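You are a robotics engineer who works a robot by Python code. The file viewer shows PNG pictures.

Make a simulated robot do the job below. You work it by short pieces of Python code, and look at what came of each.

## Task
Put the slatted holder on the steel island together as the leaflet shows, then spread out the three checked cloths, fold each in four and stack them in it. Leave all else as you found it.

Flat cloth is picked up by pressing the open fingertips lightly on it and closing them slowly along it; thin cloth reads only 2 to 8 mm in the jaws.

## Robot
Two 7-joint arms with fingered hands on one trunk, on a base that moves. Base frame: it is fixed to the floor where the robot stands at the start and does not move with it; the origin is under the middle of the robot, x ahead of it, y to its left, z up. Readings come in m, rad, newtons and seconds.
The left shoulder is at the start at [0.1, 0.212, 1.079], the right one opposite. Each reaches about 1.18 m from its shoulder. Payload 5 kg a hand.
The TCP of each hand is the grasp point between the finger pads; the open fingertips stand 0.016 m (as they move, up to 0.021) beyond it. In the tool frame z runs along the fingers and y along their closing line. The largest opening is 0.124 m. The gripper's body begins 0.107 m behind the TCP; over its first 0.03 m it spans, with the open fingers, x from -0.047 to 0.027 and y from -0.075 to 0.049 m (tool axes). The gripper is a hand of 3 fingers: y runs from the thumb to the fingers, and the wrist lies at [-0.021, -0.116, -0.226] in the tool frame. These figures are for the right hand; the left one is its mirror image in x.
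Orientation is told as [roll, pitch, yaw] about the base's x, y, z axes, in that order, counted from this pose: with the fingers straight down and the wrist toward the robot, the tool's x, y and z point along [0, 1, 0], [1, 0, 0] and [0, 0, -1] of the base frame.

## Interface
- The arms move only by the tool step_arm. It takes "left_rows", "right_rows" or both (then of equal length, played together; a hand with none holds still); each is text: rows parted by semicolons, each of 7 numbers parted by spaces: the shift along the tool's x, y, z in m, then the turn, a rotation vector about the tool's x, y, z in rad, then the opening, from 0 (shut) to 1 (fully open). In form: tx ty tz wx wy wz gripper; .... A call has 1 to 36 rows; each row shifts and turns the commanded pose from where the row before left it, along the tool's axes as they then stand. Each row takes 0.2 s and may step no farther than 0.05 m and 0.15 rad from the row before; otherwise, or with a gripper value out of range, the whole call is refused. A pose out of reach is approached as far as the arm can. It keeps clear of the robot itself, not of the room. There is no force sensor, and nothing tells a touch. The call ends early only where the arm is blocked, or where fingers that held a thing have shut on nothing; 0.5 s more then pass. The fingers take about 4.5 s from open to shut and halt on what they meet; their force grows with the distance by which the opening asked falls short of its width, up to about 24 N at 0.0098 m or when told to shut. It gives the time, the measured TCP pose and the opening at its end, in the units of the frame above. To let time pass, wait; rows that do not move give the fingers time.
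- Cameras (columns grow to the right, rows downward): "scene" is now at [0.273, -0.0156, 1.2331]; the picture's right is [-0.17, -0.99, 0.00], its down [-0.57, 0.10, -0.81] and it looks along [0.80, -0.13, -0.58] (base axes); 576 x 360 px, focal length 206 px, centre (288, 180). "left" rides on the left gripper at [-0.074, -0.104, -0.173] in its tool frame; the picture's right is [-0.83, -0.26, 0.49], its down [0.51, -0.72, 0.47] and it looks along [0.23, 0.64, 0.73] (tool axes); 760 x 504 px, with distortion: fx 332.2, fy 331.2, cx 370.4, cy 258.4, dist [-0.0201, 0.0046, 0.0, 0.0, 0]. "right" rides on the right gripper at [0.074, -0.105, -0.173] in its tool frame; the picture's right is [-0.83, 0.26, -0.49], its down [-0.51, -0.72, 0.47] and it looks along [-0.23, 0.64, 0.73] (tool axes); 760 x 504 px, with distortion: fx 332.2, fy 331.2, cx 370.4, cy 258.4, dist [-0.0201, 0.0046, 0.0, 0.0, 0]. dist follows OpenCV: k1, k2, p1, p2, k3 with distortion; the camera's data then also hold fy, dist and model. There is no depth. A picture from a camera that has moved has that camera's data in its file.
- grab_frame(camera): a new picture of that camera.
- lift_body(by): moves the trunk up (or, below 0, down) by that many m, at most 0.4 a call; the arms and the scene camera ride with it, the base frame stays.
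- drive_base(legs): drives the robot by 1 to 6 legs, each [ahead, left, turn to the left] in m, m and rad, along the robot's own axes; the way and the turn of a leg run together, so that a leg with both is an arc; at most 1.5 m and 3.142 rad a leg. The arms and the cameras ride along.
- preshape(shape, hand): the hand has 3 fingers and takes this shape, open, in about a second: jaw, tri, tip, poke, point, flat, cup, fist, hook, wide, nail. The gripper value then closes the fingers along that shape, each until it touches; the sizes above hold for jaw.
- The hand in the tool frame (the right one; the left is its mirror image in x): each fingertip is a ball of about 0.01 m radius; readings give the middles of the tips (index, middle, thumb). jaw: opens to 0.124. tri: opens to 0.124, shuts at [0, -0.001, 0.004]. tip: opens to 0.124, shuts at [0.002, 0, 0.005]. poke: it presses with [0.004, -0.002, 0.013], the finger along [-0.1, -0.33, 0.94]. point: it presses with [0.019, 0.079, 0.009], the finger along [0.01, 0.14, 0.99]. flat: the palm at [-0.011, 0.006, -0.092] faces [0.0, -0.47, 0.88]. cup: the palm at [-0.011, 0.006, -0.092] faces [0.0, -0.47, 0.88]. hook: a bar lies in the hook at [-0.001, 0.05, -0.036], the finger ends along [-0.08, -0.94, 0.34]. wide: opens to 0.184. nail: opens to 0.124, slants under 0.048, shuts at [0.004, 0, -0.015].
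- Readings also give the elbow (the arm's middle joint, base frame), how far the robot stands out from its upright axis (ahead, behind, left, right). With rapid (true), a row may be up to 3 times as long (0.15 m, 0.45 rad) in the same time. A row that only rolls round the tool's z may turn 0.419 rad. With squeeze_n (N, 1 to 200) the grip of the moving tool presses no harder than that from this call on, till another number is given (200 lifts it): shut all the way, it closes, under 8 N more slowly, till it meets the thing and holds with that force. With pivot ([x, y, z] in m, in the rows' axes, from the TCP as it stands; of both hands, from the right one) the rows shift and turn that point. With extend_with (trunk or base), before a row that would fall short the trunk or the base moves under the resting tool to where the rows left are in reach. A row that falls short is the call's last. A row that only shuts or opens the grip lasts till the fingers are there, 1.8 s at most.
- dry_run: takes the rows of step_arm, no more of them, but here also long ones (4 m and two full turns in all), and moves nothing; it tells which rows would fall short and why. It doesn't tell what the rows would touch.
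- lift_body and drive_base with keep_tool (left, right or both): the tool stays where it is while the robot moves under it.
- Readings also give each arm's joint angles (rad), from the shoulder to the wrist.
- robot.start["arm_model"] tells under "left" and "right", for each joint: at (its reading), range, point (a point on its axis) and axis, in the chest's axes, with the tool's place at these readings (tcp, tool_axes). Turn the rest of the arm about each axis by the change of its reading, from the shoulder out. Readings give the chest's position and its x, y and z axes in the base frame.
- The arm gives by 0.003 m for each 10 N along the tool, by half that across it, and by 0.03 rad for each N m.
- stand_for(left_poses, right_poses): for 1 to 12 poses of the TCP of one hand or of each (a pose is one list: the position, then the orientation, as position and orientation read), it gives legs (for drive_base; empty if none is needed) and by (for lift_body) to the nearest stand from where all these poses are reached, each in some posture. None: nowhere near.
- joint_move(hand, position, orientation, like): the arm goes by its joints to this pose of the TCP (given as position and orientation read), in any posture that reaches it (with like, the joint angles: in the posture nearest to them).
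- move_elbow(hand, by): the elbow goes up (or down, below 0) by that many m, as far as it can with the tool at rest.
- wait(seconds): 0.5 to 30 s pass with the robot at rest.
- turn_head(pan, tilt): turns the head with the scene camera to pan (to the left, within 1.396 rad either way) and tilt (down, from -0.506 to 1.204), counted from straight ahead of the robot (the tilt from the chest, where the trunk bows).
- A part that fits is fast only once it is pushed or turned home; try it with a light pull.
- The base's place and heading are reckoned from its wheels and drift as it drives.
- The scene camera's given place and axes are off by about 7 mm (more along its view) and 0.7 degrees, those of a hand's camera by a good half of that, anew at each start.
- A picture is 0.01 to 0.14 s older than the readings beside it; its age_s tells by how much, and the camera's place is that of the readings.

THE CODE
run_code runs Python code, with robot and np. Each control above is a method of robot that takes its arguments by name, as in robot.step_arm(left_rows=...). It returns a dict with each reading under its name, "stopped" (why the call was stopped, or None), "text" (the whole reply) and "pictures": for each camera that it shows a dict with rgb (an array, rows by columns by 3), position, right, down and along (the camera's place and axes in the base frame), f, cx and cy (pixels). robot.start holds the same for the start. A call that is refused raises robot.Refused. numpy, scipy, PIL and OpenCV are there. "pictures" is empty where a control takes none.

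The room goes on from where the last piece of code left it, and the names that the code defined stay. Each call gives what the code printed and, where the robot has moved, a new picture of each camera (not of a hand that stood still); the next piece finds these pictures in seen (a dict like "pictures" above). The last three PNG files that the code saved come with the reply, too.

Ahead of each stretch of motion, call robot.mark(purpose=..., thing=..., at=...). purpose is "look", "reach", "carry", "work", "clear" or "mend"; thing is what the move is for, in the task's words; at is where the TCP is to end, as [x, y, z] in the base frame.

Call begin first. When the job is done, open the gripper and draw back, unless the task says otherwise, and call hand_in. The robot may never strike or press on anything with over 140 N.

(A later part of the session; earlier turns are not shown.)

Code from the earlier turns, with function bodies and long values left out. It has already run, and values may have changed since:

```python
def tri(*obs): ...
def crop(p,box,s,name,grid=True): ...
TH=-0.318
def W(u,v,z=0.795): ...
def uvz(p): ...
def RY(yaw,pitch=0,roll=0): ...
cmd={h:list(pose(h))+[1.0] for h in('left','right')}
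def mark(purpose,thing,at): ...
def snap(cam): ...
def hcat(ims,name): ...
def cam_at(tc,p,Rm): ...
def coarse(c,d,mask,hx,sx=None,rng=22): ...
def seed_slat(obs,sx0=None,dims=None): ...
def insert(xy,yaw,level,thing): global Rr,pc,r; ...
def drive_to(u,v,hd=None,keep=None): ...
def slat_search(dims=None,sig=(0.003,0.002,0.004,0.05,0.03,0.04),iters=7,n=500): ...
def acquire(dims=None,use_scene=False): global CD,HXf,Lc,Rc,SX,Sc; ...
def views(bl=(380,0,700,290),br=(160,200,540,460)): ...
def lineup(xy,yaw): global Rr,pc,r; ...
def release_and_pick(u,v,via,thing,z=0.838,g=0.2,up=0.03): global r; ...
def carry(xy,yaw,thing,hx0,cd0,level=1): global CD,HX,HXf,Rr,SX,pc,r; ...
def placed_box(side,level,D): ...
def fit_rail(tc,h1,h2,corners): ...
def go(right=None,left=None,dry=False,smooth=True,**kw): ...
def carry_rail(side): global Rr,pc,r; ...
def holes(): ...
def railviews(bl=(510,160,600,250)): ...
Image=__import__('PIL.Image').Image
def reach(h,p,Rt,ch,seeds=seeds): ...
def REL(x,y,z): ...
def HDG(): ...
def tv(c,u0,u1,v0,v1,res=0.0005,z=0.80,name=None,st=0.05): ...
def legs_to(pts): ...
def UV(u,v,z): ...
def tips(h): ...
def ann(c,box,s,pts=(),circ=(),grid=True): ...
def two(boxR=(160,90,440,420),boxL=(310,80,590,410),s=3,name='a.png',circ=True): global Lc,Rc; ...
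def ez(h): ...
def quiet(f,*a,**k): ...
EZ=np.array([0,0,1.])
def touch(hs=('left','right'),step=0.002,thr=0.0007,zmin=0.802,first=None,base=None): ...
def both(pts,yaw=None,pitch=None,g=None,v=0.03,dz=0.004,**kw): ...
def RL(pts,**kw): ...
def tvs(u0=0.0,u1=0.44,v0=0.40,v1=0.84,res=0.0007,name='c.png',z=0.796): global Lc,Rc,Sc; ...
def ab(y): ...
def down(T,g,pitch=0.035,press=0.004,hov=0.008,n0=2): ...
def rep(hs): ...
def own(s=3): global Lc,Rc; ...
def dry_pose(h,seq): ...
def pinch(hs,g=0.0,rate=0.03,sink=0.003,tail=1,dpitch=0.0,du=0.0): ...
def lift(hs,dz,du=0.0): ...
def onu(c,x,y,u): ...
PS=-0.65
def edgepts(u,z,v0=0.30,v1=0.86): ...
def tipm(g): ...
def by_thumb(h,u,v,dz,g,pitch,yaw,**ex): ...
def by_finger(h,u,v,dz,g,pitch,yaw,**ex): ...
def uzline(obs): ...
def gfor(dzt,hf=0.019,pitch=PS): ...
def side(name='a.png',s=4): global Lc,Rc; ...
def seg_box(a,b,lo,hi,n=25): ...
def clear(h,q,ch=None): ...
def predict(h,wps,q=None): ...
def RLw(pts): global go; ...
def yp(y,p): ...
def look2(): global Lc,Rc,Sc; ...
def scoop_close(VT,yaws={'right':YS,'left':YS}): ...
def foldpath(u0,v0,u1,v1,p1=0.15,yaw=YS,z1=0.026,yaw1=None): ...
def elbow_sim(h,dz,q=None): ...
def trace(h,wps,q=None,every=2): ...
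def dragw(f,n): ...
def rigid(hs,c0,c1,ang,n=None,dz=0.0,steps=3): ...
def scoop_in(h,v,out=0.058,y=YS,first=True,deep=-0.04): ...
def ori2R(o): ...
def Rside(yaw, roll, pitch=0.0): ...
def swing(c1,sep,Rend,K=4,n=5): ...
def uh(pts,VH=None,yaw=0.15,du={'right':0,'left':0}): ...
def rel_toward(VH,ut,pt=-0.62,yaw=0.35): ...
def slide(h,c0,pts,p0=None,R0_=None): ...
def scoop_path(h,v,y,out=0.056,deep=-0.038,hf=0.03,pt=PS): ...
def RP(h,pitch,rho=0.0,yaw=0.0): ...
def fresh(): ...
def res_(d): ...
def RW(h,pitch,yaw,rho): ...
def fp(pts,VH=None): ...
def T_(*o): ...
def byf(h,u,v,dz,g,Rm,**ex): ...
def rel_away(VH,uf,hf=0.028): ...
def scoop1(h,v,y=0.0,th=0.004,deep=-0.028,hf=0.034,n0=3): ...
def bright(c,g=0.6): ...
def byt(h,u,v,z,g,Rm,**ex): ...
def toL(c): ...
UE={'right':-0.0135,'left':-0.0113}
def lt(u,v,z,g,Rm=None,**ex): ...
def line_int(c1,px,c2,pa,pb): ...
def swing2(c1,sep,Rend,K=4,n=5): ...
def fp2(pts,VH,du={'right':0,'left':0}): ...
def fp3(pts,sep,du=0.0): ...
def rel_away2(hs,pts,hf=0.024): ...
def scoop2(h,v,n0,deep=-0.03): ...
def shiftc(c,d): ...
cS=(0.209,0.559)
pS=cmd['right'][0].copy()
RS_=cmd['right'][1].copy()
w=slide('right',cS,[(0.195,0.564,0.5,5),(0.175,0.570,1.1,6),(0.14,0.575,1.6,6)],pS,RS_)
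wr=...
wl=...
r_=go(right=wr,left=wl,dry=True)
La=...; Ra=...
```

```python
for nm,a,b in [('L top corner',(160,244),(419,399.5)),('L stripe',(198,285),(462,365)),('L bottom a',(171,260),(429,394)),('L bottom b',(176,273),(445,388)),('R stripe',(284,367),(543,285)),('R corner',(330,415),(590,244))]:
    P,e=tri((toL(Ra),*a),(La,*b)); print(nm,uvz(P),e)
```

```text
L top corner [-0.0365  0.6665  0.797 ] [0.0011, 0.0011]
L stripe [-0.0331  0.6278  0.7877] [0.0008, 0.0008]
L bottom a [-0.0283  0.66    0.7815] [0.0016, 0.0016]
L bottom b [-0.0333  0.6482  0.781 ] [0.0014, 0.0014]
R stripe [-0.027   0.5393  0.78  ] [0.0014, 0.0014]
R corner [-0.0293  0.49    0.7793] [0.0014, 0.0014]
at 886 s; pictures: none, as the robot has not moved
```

```python
VT={'right':0.505,'left':0.645}
mark('reach','near corners of the folded grey cloth',W(-0.015,0.505,0.80))
def sc3(h,v,deep,gap=0.014):
    s=1 if h=='right' else -1; ue=UE[h]; gd=gfor(deep,0.029,PS)
    return [by_thumb(h,ue-0.057,v-s*0.012,0.0,gd,-0.45,0.35,n=3),by_thumb(h,ue-0.053,v-s*0.01,deep+0.003,gd,PS,0.35,n=4),by_thumb(h,ue-gap-0.001,v,deep,gd,PS,0.35,n=4),by_thumb(h,ue-gap+0.001,v,-0.016,gfor(-0.016,0.031),PS,0.35,n=5)]
wr=sc3('right',VT['right'],-0.037,0.0135); wl=sc3('left',VT['left'],-0.04,0.0145)
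r_=go(right=wr,left=wl,dry=True)
if 'every row' in r_['text']:
    go(right=wr,left=wl)
    Ra=snap('right');La=snap('left')
    hcat([ann(La,(460,130,680,290),3),ann(Ra,(90,130,290,290),3)],'ra.png')
    hcat([ann(La,(300,240,500,420),3),ann(Ra,(260,240,460,420),3)],'rb.png')
```

```text
16 every row is in reach
right t 890.0 p [0.7956 0.2844 0.8034] uv [0.0002 0.5132] ori [ 0.002 -0.646  0.03 ] open 0.0578 err [-0.0029 -0.0014 -0.0024] aerr [ 0.0015  0.004  -0.0008] q [1.82, 0.983, -1.595, 2.356, -0.126, -1.044, 1.513]
left t 890.0 p [0.8374 0.3965 0.811 ] uv [0.0048 0.6327] ori [-0.002 -0.651 -0.666] open 0.062 err [ 0.0005 -0.0021 -0.0008] aerr [-0.0019  0.0002  0.0008] q [1.632, 0.942, -1.363, 2.347, -0.08, -1.044, 1.36]
at 890 s; pictures: scene, right, left, ra.png, rb.png
```

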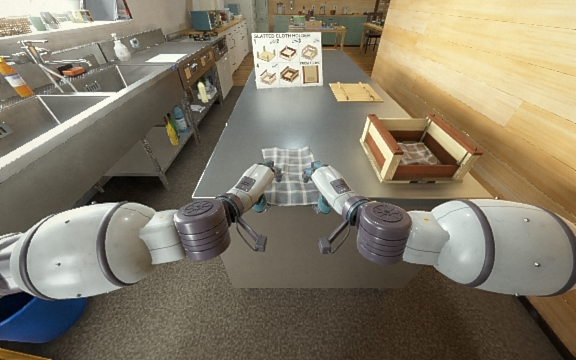

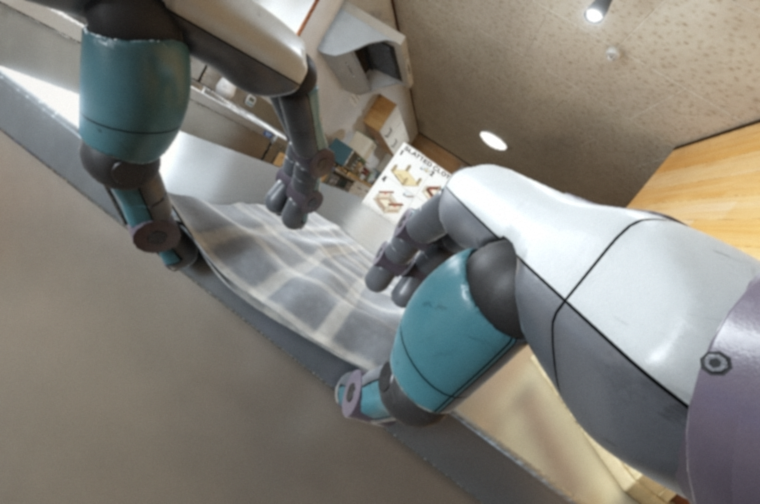

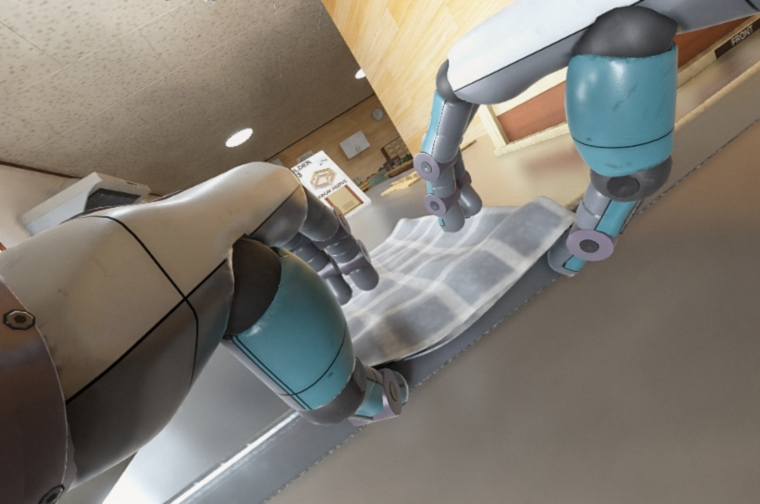

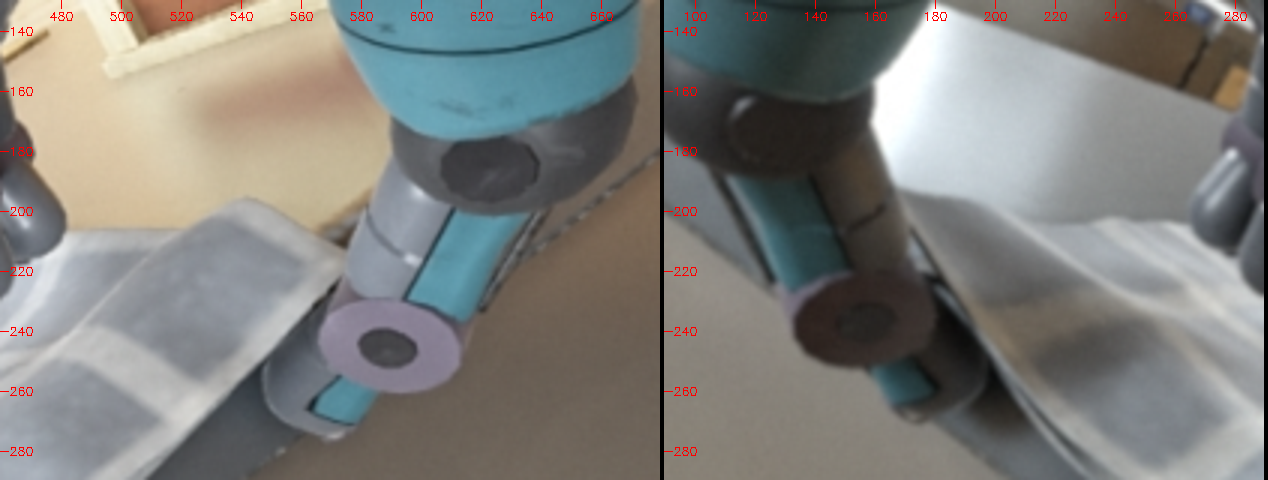

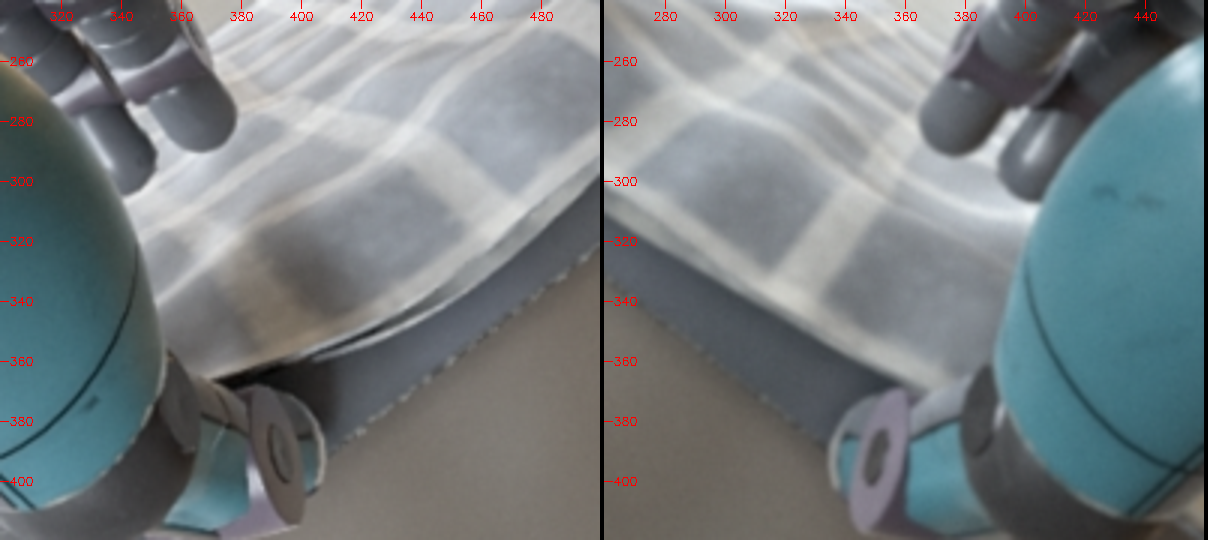

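```python
go(smooth=False,**scoop_close(VT))
Sa=snap('scene');Ra=snap('right');La=snap('left')
hcat([ann(La,(440,130,660,290),3),ann(Ra,(110,130,310,290),3)],'ra.png')
hcat([ann(La,(300,240,500,420),3),ann(Ra,(260,240,460,420),3)],'rb.png')
crop(Sa,(230,120,350,215),8,'sa.png')
```

```text
right t 893.7 p [0.7703 0.2844 0.8064] uv [-0.0239  0.5053] ori [-0.002 -0.553  0.038] open 0.0063 err [-0.0043 -0.0006 -0.0006] aerr [-0.0016 -0.0031  0.005 ] q [1.869, 1.009, -1.604, 2.407, 0.026, -1.07, 1.45]
left t 893.7 p [0.8191 0.4102 0.8134] uv [-0.0169  0.64  ] ori [ 0.    -0.555 -0.667] open 0.0083 err [-0.     -0.0029  0.0004] aerr [-0.0031 -0.0039  0.001 ] q [1.681, 0.963, -1.37, 2.393, 0.073, -1.1, 1.307]
at 895 s; pictures: scene, right, left, ra.png, rb.png, sa.png
```

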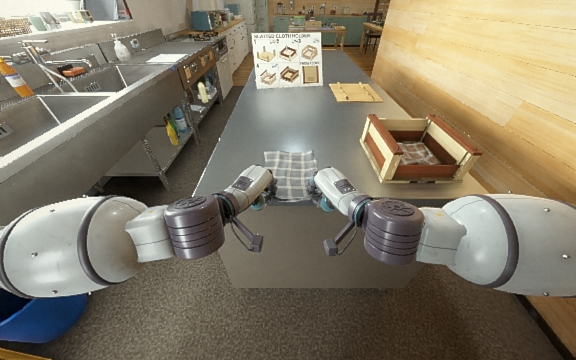

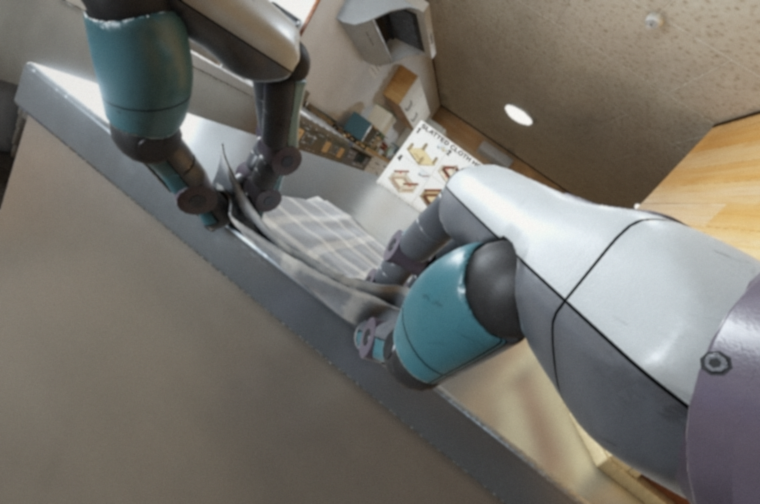

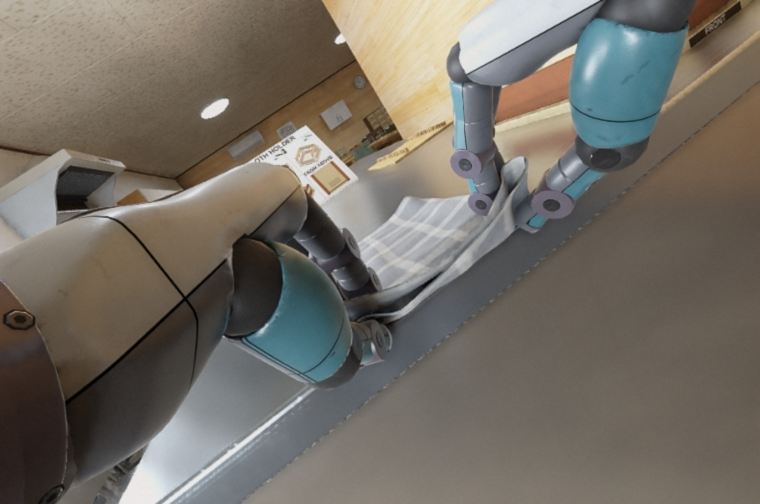

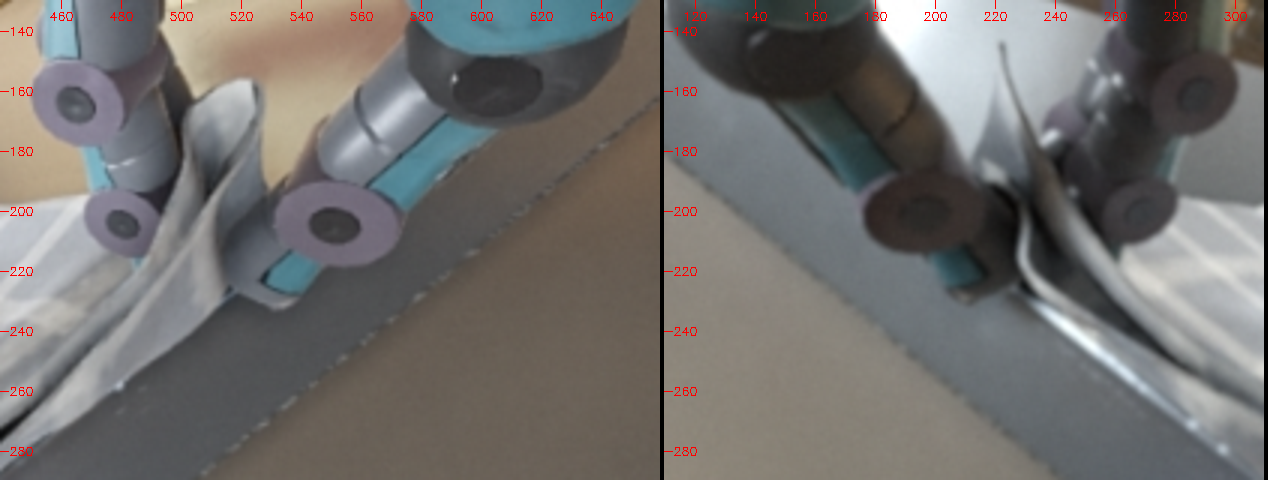

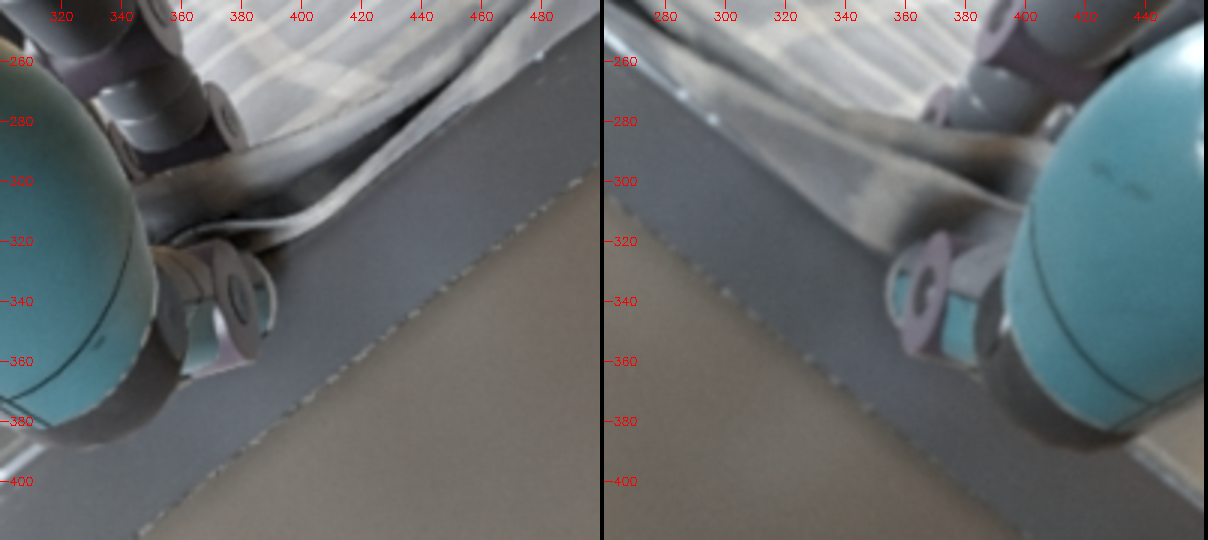

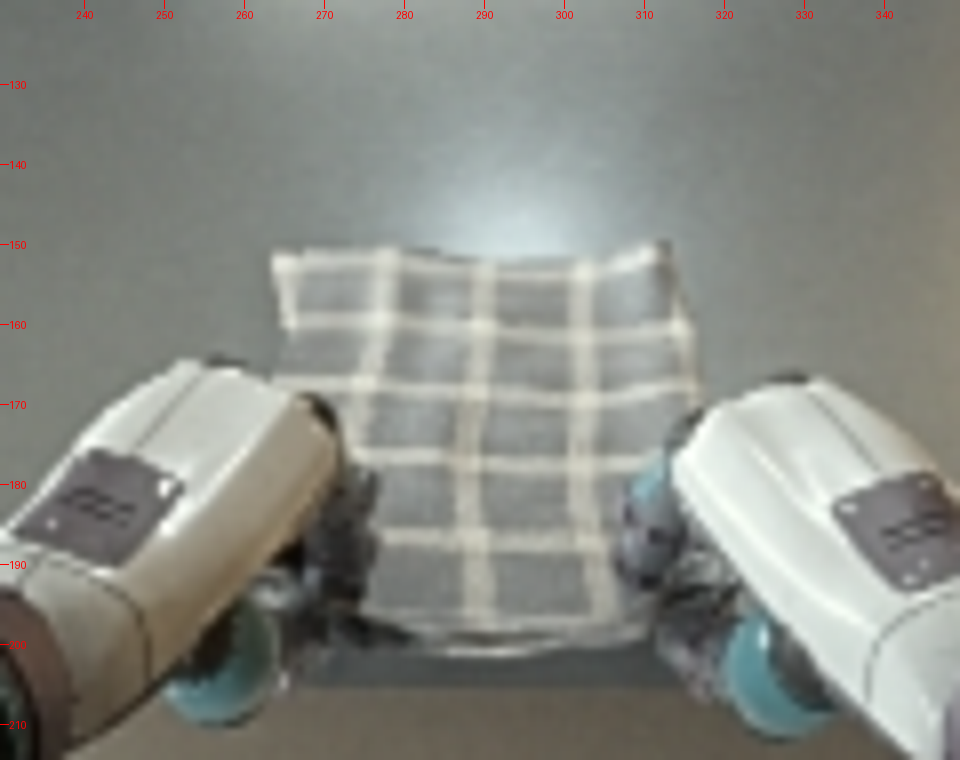

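```python
mark('work','fold the grey checked cloth in four',W(0.172,0.51,0.835))
w=fp3([(-0.008,0.5775,.03,-0.5,.3,.03,0,3),(.033,0.578,.072,-.3,.22,.1,0,4),(.076,0.579,.112,0,.1,.19,0,5),(.128,0.581,.068,.4,-.08,.22,0,5)],0.136)
r_=go(dry=True,**w)
if 'every row' in r_['text']:
    go(**w)
    Sa=snap('scene');Ra=snap('right');La=snap('left')
    hcat([tv(La,0.0,0.27,0.43,0.74,0.0006,z=0.806),tv(Ra,0.0,0.27,0.43,0.74,0.0006,z=0.80)],'ra.png')
    crop(Sa,(230,110,350,205),8,'sa.png')
```

```text
17 every row is in reach
right t 898.5 p [0.9101 0.2394 0.8597] uv [0.123  0.5062] ori [ 0.227  0.405 -0.391] open 0.0054 err [-0.0029  0.0001 -0.003 ] aerr [0.0079 0.0021 0.0043] q [2.182, 0.667, -1.482, 1.614, 1.433, -1.358, 1.145]
left t 898.5 p [0.9591 0.3701 0.8684] uv [0.1287 0.6457] ori [-0.227  0.401 -0.241] open 0.0025 err [-0.0004 -0.0033 -0.0006] aerr [-0.006   0.0025 -0.0003] q [2.035, 0.62, -1.248, 1.593, 1.314, -1.501, 1.114]
at 899 s; pictures: scene, right, left, ra.png, sa.png
```

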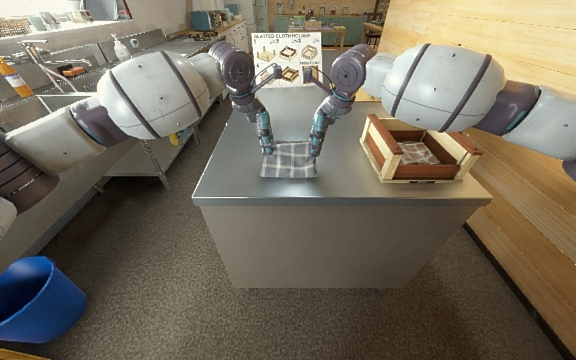

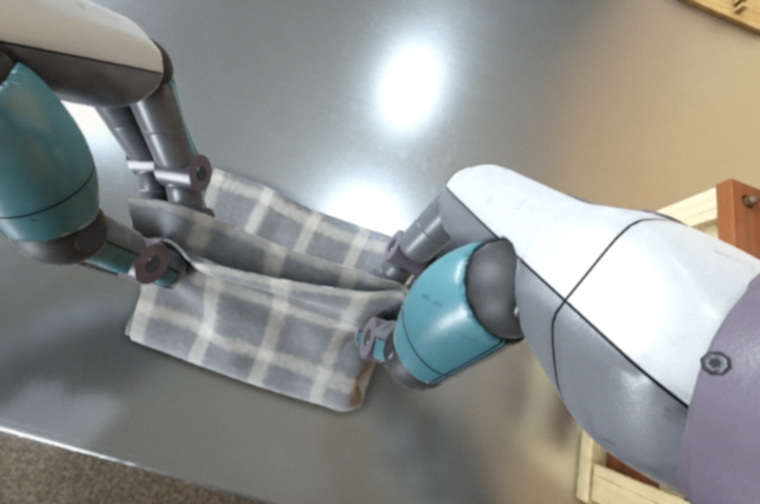

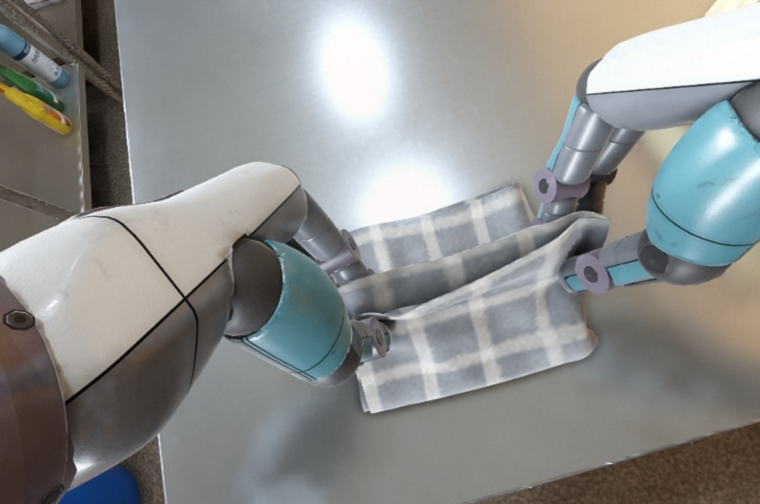

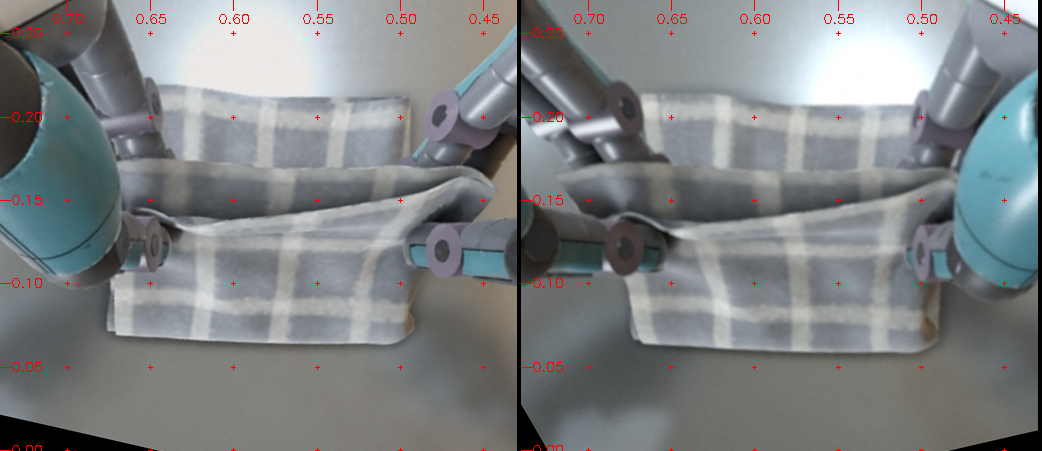

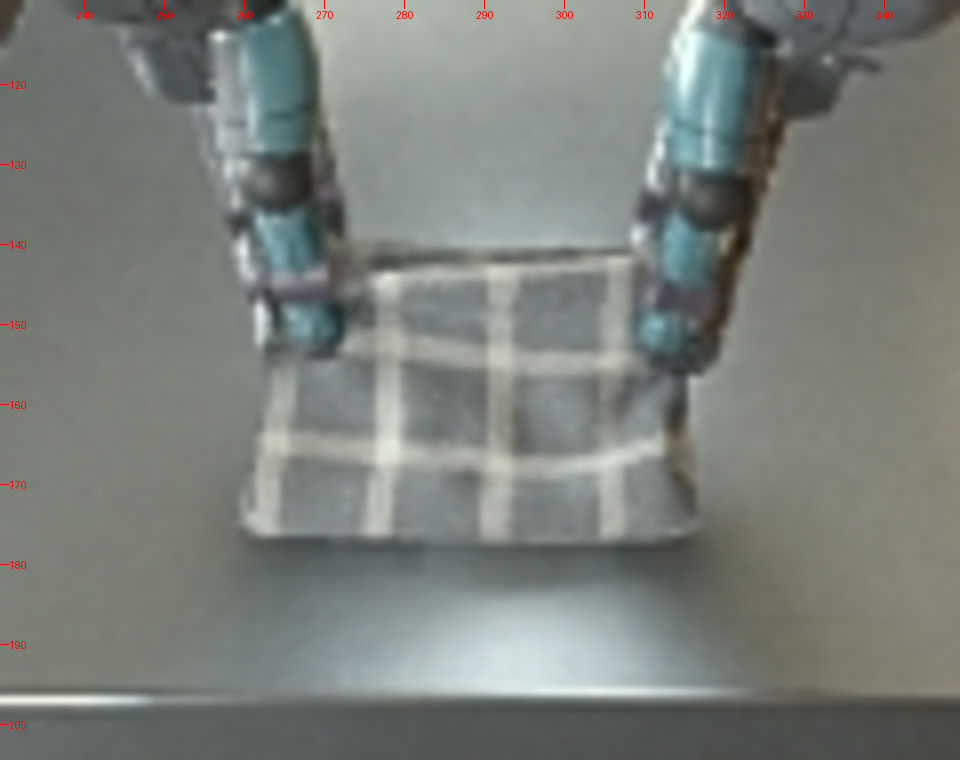

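```python
w=fp3([(0.154,0.5835,.051,.57,-.2,.21,0.002,3),(0.177,0.5855,.038,.72,-.3,.2,0.004,3)],0.137)
r_=go(dry=True,**w)
if 'every row' in r_['text']:
    go(**w)
    Sa=snap('scene');Ra=snap('right');La=snap('left')
    hcat([tv(La,0.0,0.27,0.43,0.74,0.0006,z=0.812),tv(Ra,0.0,0.27,0.43,0.74,0.0006,z=0.806)],'ra.png')
    crop(Sa,(230,110,350,205),8,'sa.png')
```

```text
6 every row is in reach
right t 900.4 p [0.9559 0.2295 0.8299] uv [0.1696 0.5112] ori [ 0.206  0.722 -0.613] open 0.0053 err [-0.003   0.001  -0.0028] aerr [ 0.0048 -0.001   0.001 ] q [2.143, 0.503, -1.477, 1.22, 1.637, -1.506, 1.14]
left t 900.4 p [1.0083 0.3587 0.8379] uv [0.179  0.6503] ori [-0.204  0.717 -0.023] open 0.0025 err [-0.0012 -0.0035 -0.0011] aerr [-0.0031 -0.0029 -0.0024] q [2.028, 0.461, -1.236, 1.18, 1.464, -1.641, 1.11]
at 900 s; pictures: scene, right, left, ra.png, sa.png
```

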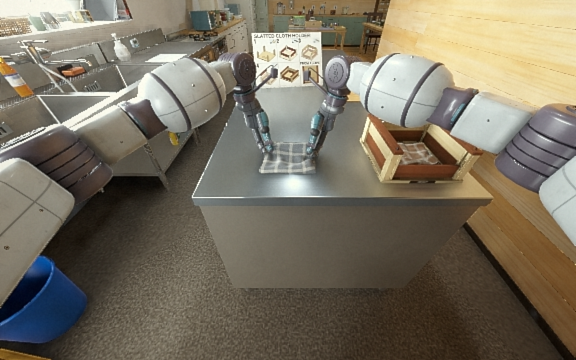

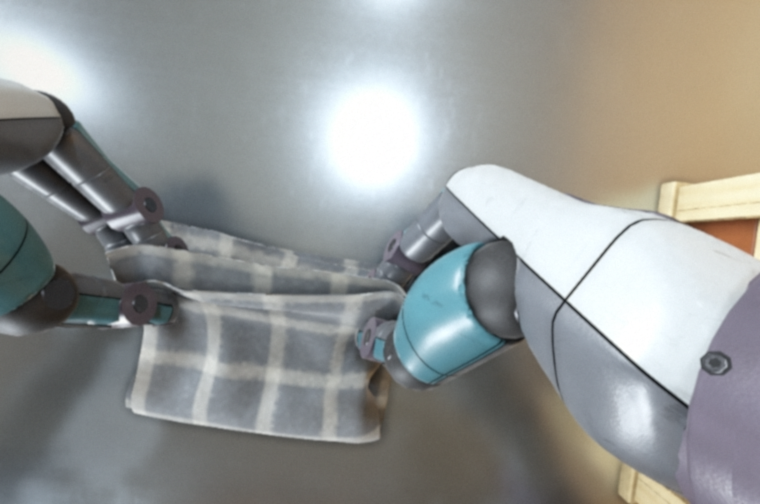

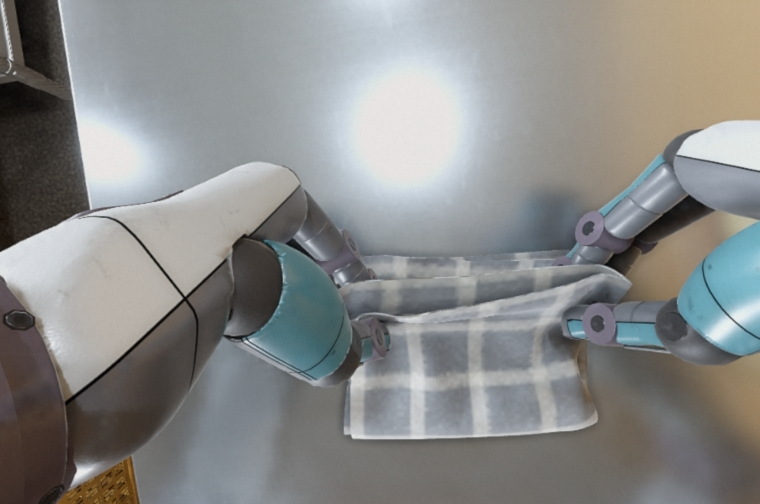

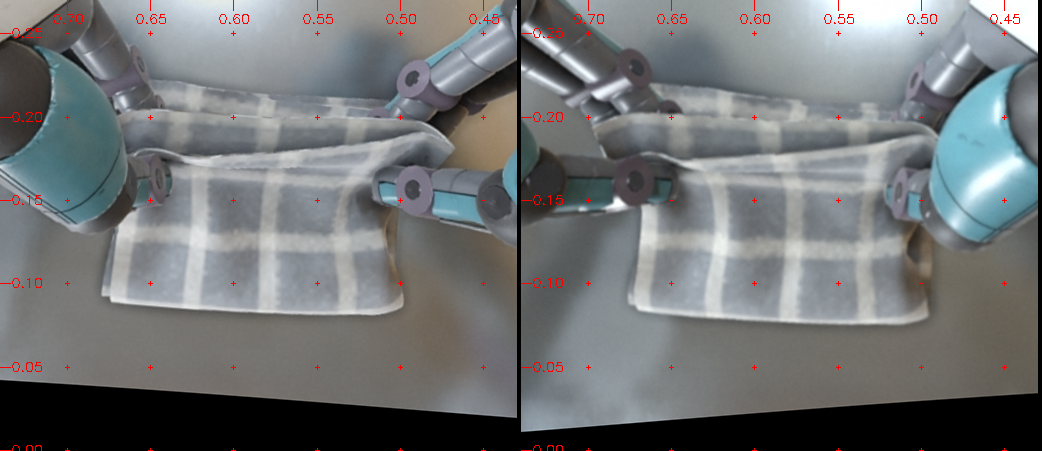

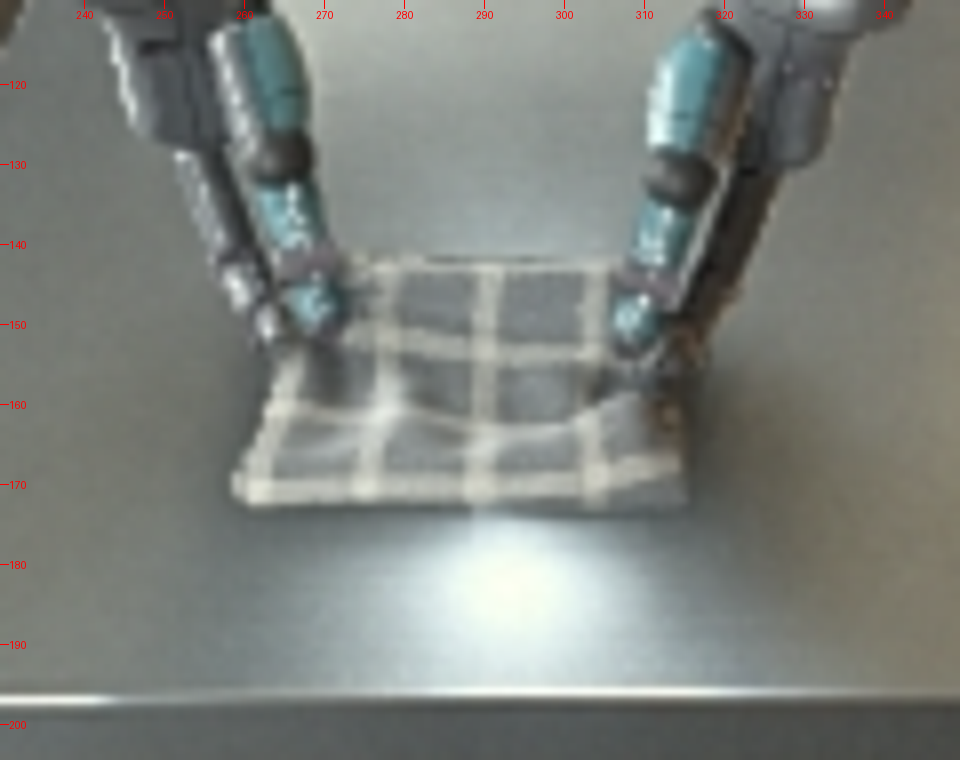

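```python
mark('clear','grey checked cloth, folded in four',W(0.22,0.49,0.885))
go(smooth=False,**rel_away2(VT,[(0.02,0.005,0.033,0.24,0.62,-0.22,0.2,3),(0.06,0.016,0.034,0.3,0.45,-0.15,0.18,4),(0.072,0.024,0.08,0.42,0.22,-0.05,0.15,4)]))
Sa=snap('scene');Ra=snap('right');La=snap('left')
hcat([tv(La,0.04,0.27,0.43,0.74,0.0006,z=0.812),tv(Ra,0.04,0.27,0.43,0.74,0.0006,z=0.806)],'ra.png')
crop(Sa,(230,110,350,205),8,'sa.png')
```

```text
right t 903.8 p [0.9881 0.1923 0.8853] uv [0.2118 0.4859] ori [ 0.148  0.222 -0.367] open 0.0512 err [-0.0039 -0.0007 -0.0023] aerr [-0.0011  0.0026  0.0014] q [2.238, 0.597, -1.522, 1.442, 1.325, -1.279, 0.991]
left t 903.8 p [1.057  0.3698 0.8944] uv [0.2217 0.676 ] ori [-0.154  0.215 -0.265] open 0.051 err [-0.0002 -0.0013  0.0008] aerr [-0.0051 -0.0038  0.0039] q [2.103, 0.565, -1.286, 1.407, 1.199, -1.4, 0.927]
at 904 s; pictures: scene, right, left, ra.png, sa.png
```

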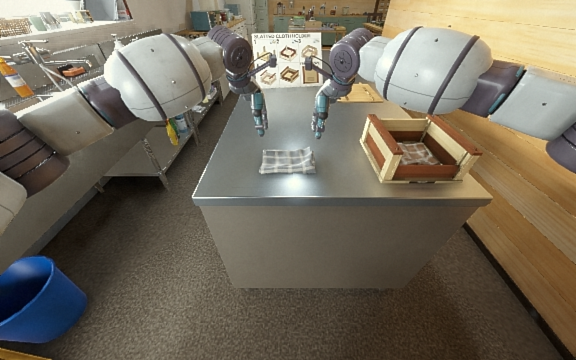

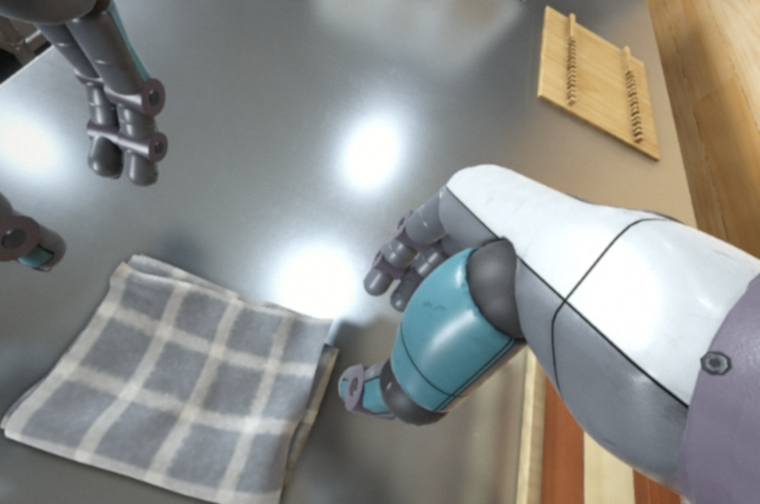

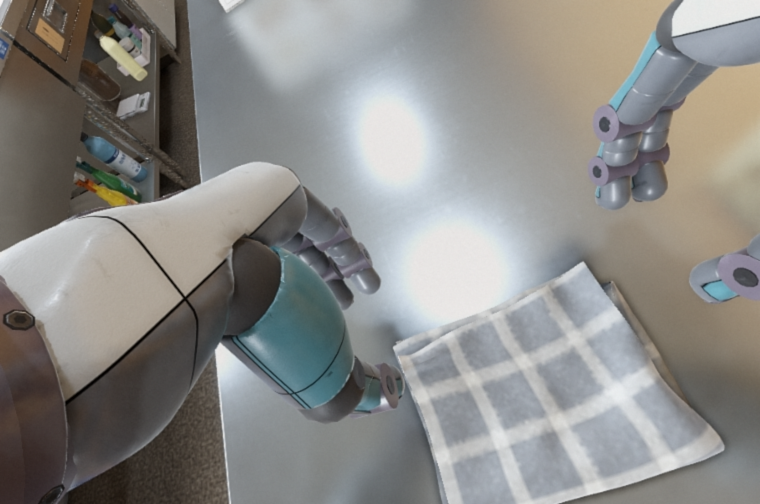

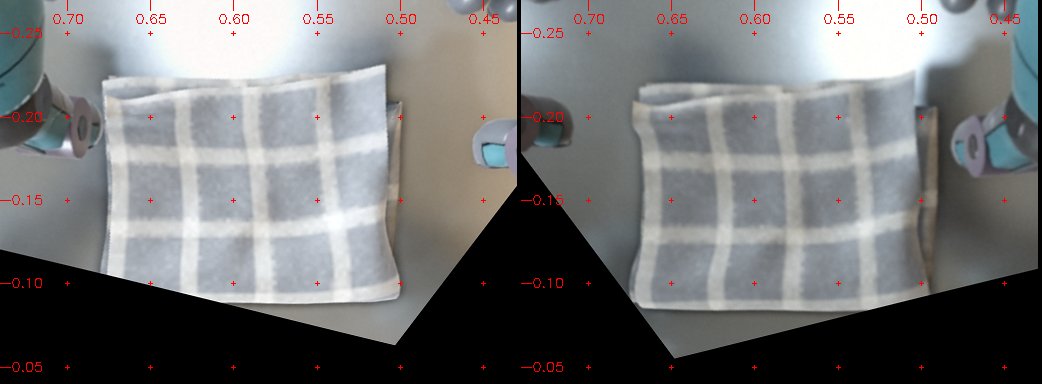

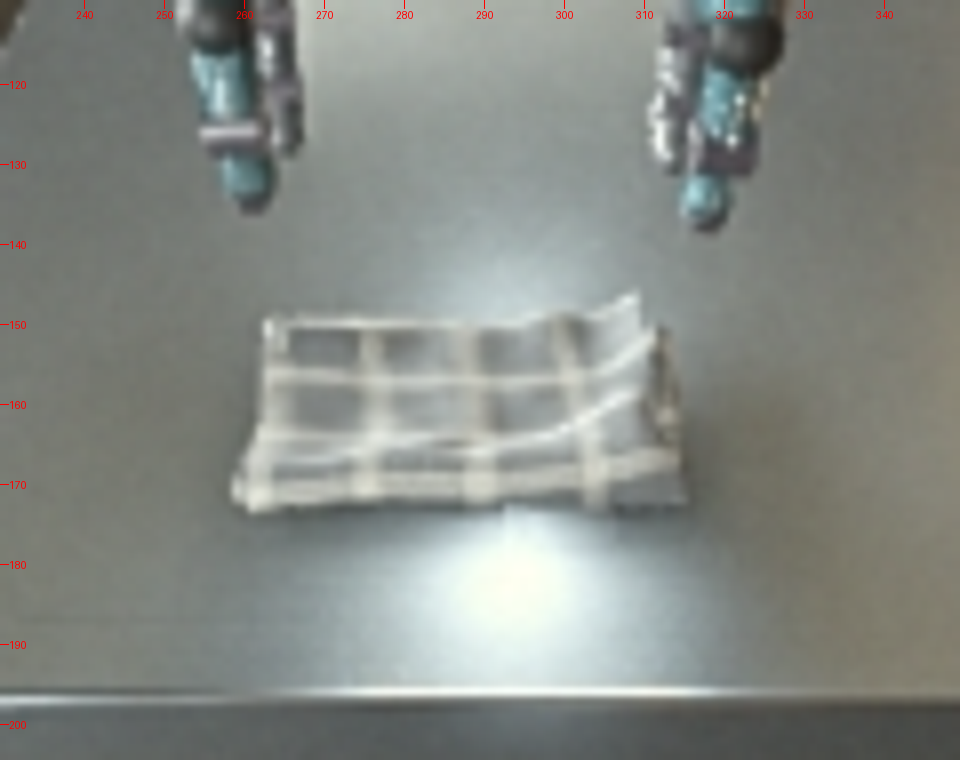

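```python
mark('reach','grey checked cloth, folded in four',W(0.165,0.58,0.813))
wr=[dict(p=W(0.195,0.52,0.89),R=RY(TH-0.03,0.12),g=0.38,n=4),dict(p=W(0.168,0.575,0.862),R=RY(TH,0),g=0.35,n=4),dict(p=W(0.165,0.58,0.84),n=2),dict(p=W(0.165,0.58,0.8135),n=4),dict(n=1)]
wl=[dict(p=W(0.19,0.76,0.93),R=RY(TH-0.2,0.05),n=4),dict(p=W(0.12,0.83,0.96),R=RY(TH-0.4,-0.12),n=4),dict(p=W(0.10,0.84,0.97),R=RY(TH-0.45,-0.2),n=2),dict(n=5)]
r_=go(right=wr,left=wl,dry=True)
if 'every row' in r_['text']:
    go(right=wr,left=wl)
    mark('carry','grey checked cloth to the table edge',W(0.0355,0.45,0.813))
    go(right=[dict(p=W(0.10,0.51,0.8132),n=5),dict(p=W(0.037,0.45,0.813),n=5),dict(n=1)])
    Sa=snap('scene');Ra=snap('right');La=snap('left')
    hcat([tv(La,-0.08,0.14,0.32,0.58,0.0006,z=0.812),tv(Ra,-0.08,0.14,0.32,0.58,0.0006,z=0.806)],'ra.png')
    crop(Sa,(280,140,400,220),8,'sa.png')
```

```text
15 every row is in reach
right t 907.1 p [0.9694 0.2958 0.8155] uv [0.1617 0.5783] ori [ 0.005 -0.006 -0.312] open 0.0437 err [-0.0037 -0.0005  0.002 ] aerr [ 0.0029 -0.0073  0.006 ] q [2.208, 0.517, -1.655, 1.693, 0.937, -1.264, 1.302]
left t 907.1 p [0.9919 0.5629 0.9695] uv [0.0995 0.8391] ori [ 0.002 -0.204 -0.764] open 0.0512 err [-0.0007 -0.0007 -0.0005] aerr [-0.0014 -0.0042  0.0044] q [2.021, 1.122, -1.15, 1.941, 1.279, -1.038, 0.398]
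right t 909.8 p [0.8081 0.2125 0.8157] uv [0.0345 0.4488] ori [ 0.007 -0.004 -0.314] open 0.0436 err [-0.0027 -0.0004  0.0027] aerr [ 0.0054 -0.006   0.004 ] q [2.218, 0.881, -1.677, 2.121, 0.894, -1.297, 1.358]
at 910 s; pictures: scene, right, left, ra.png, sa.png
```

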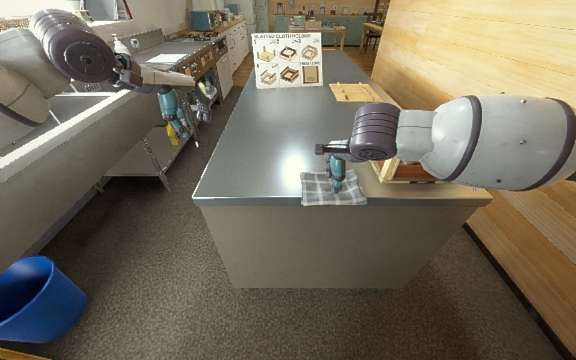

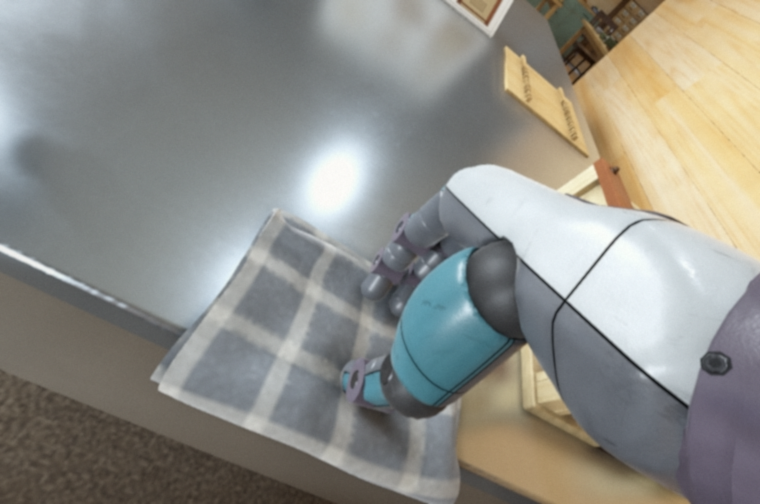

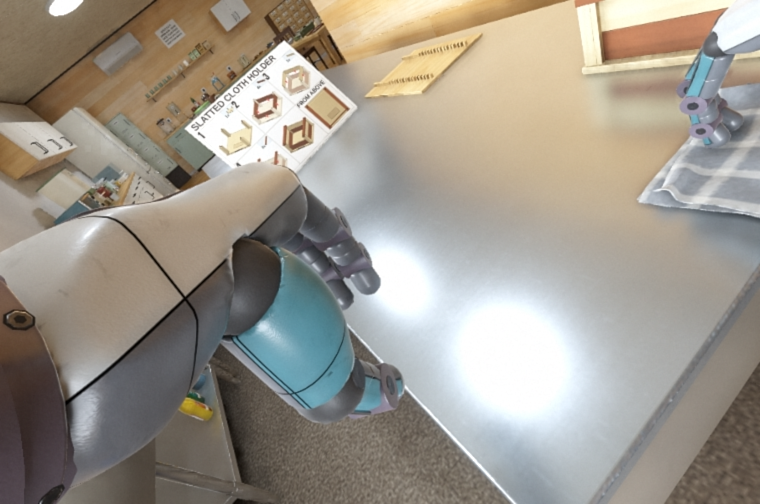

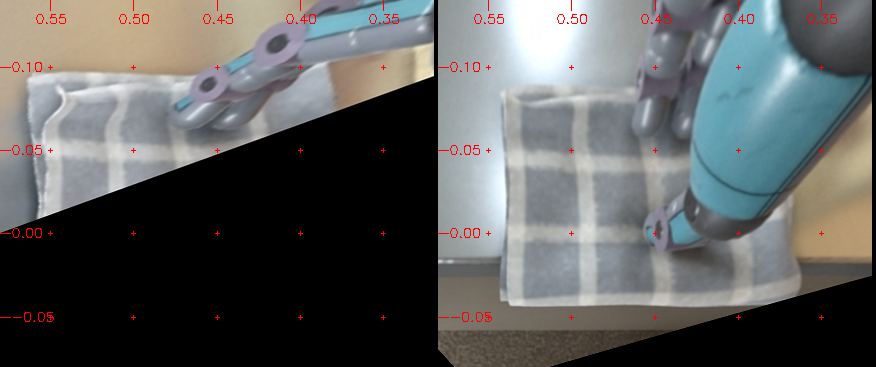

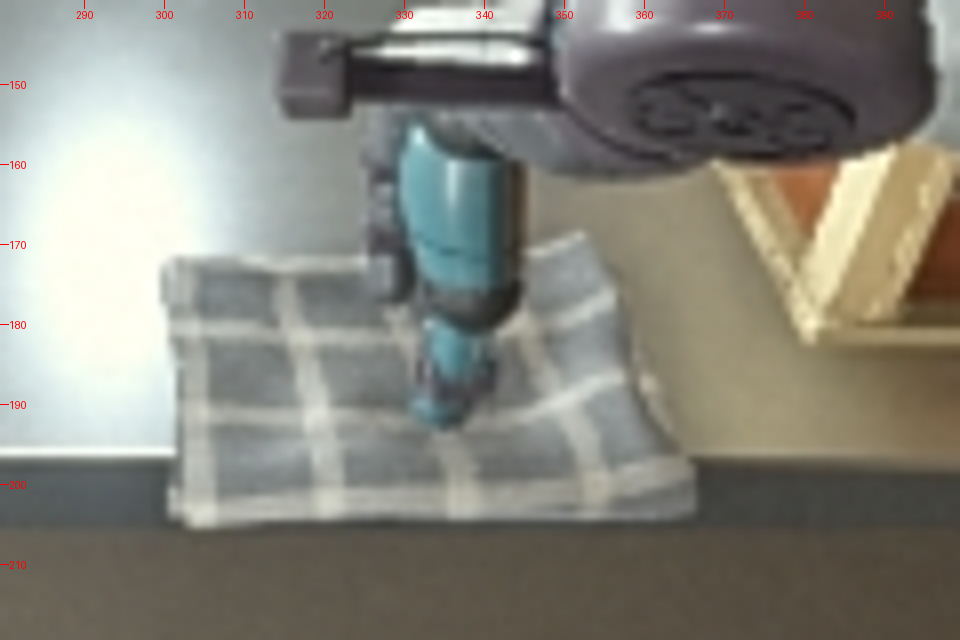

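```python
mark('reach','fold of the grey checked cloth',W(-0.015,0.453,0.80))
w,c=scoop1('right',0.453,0.0,deep=-0.03,n0=5)
w=[dict(p=cmd['right'][0]+0.04*EZ,g=0.45,n=3)]+w
w[1]=by_thumb('right',UE['right']-0.058,0.453,0.036,w[1]['g'],-0.3,0,n=5)
r_=go(right=w,dry=True)
if 'every row' in r_['text']:
    go(right=w)
    Sa=snap('scene');Ra=snap('right')
    crop(Sa,(280,140,400,230),8,'sa.png')
    Image.fromarray(ann(Ra,(160,200,520,480),2)).save('ra.png')
```

```text
19 every row is in reach
right t 914.1 p [0.7781 0.2246 0.8051] uv [0.0022 0.4509] ori [ 0.004 -0.648 -0.316] open 0.0695 err [-0.0031 -0.0012 -0.0022] aerr [0.0037 0.0009 0.0044] q [2.03, 0.941, -1.841, 2.396, -0.122, -1.456, 1.745]
at 914 s; pictures: scene, right, sa.png, ra.png
```

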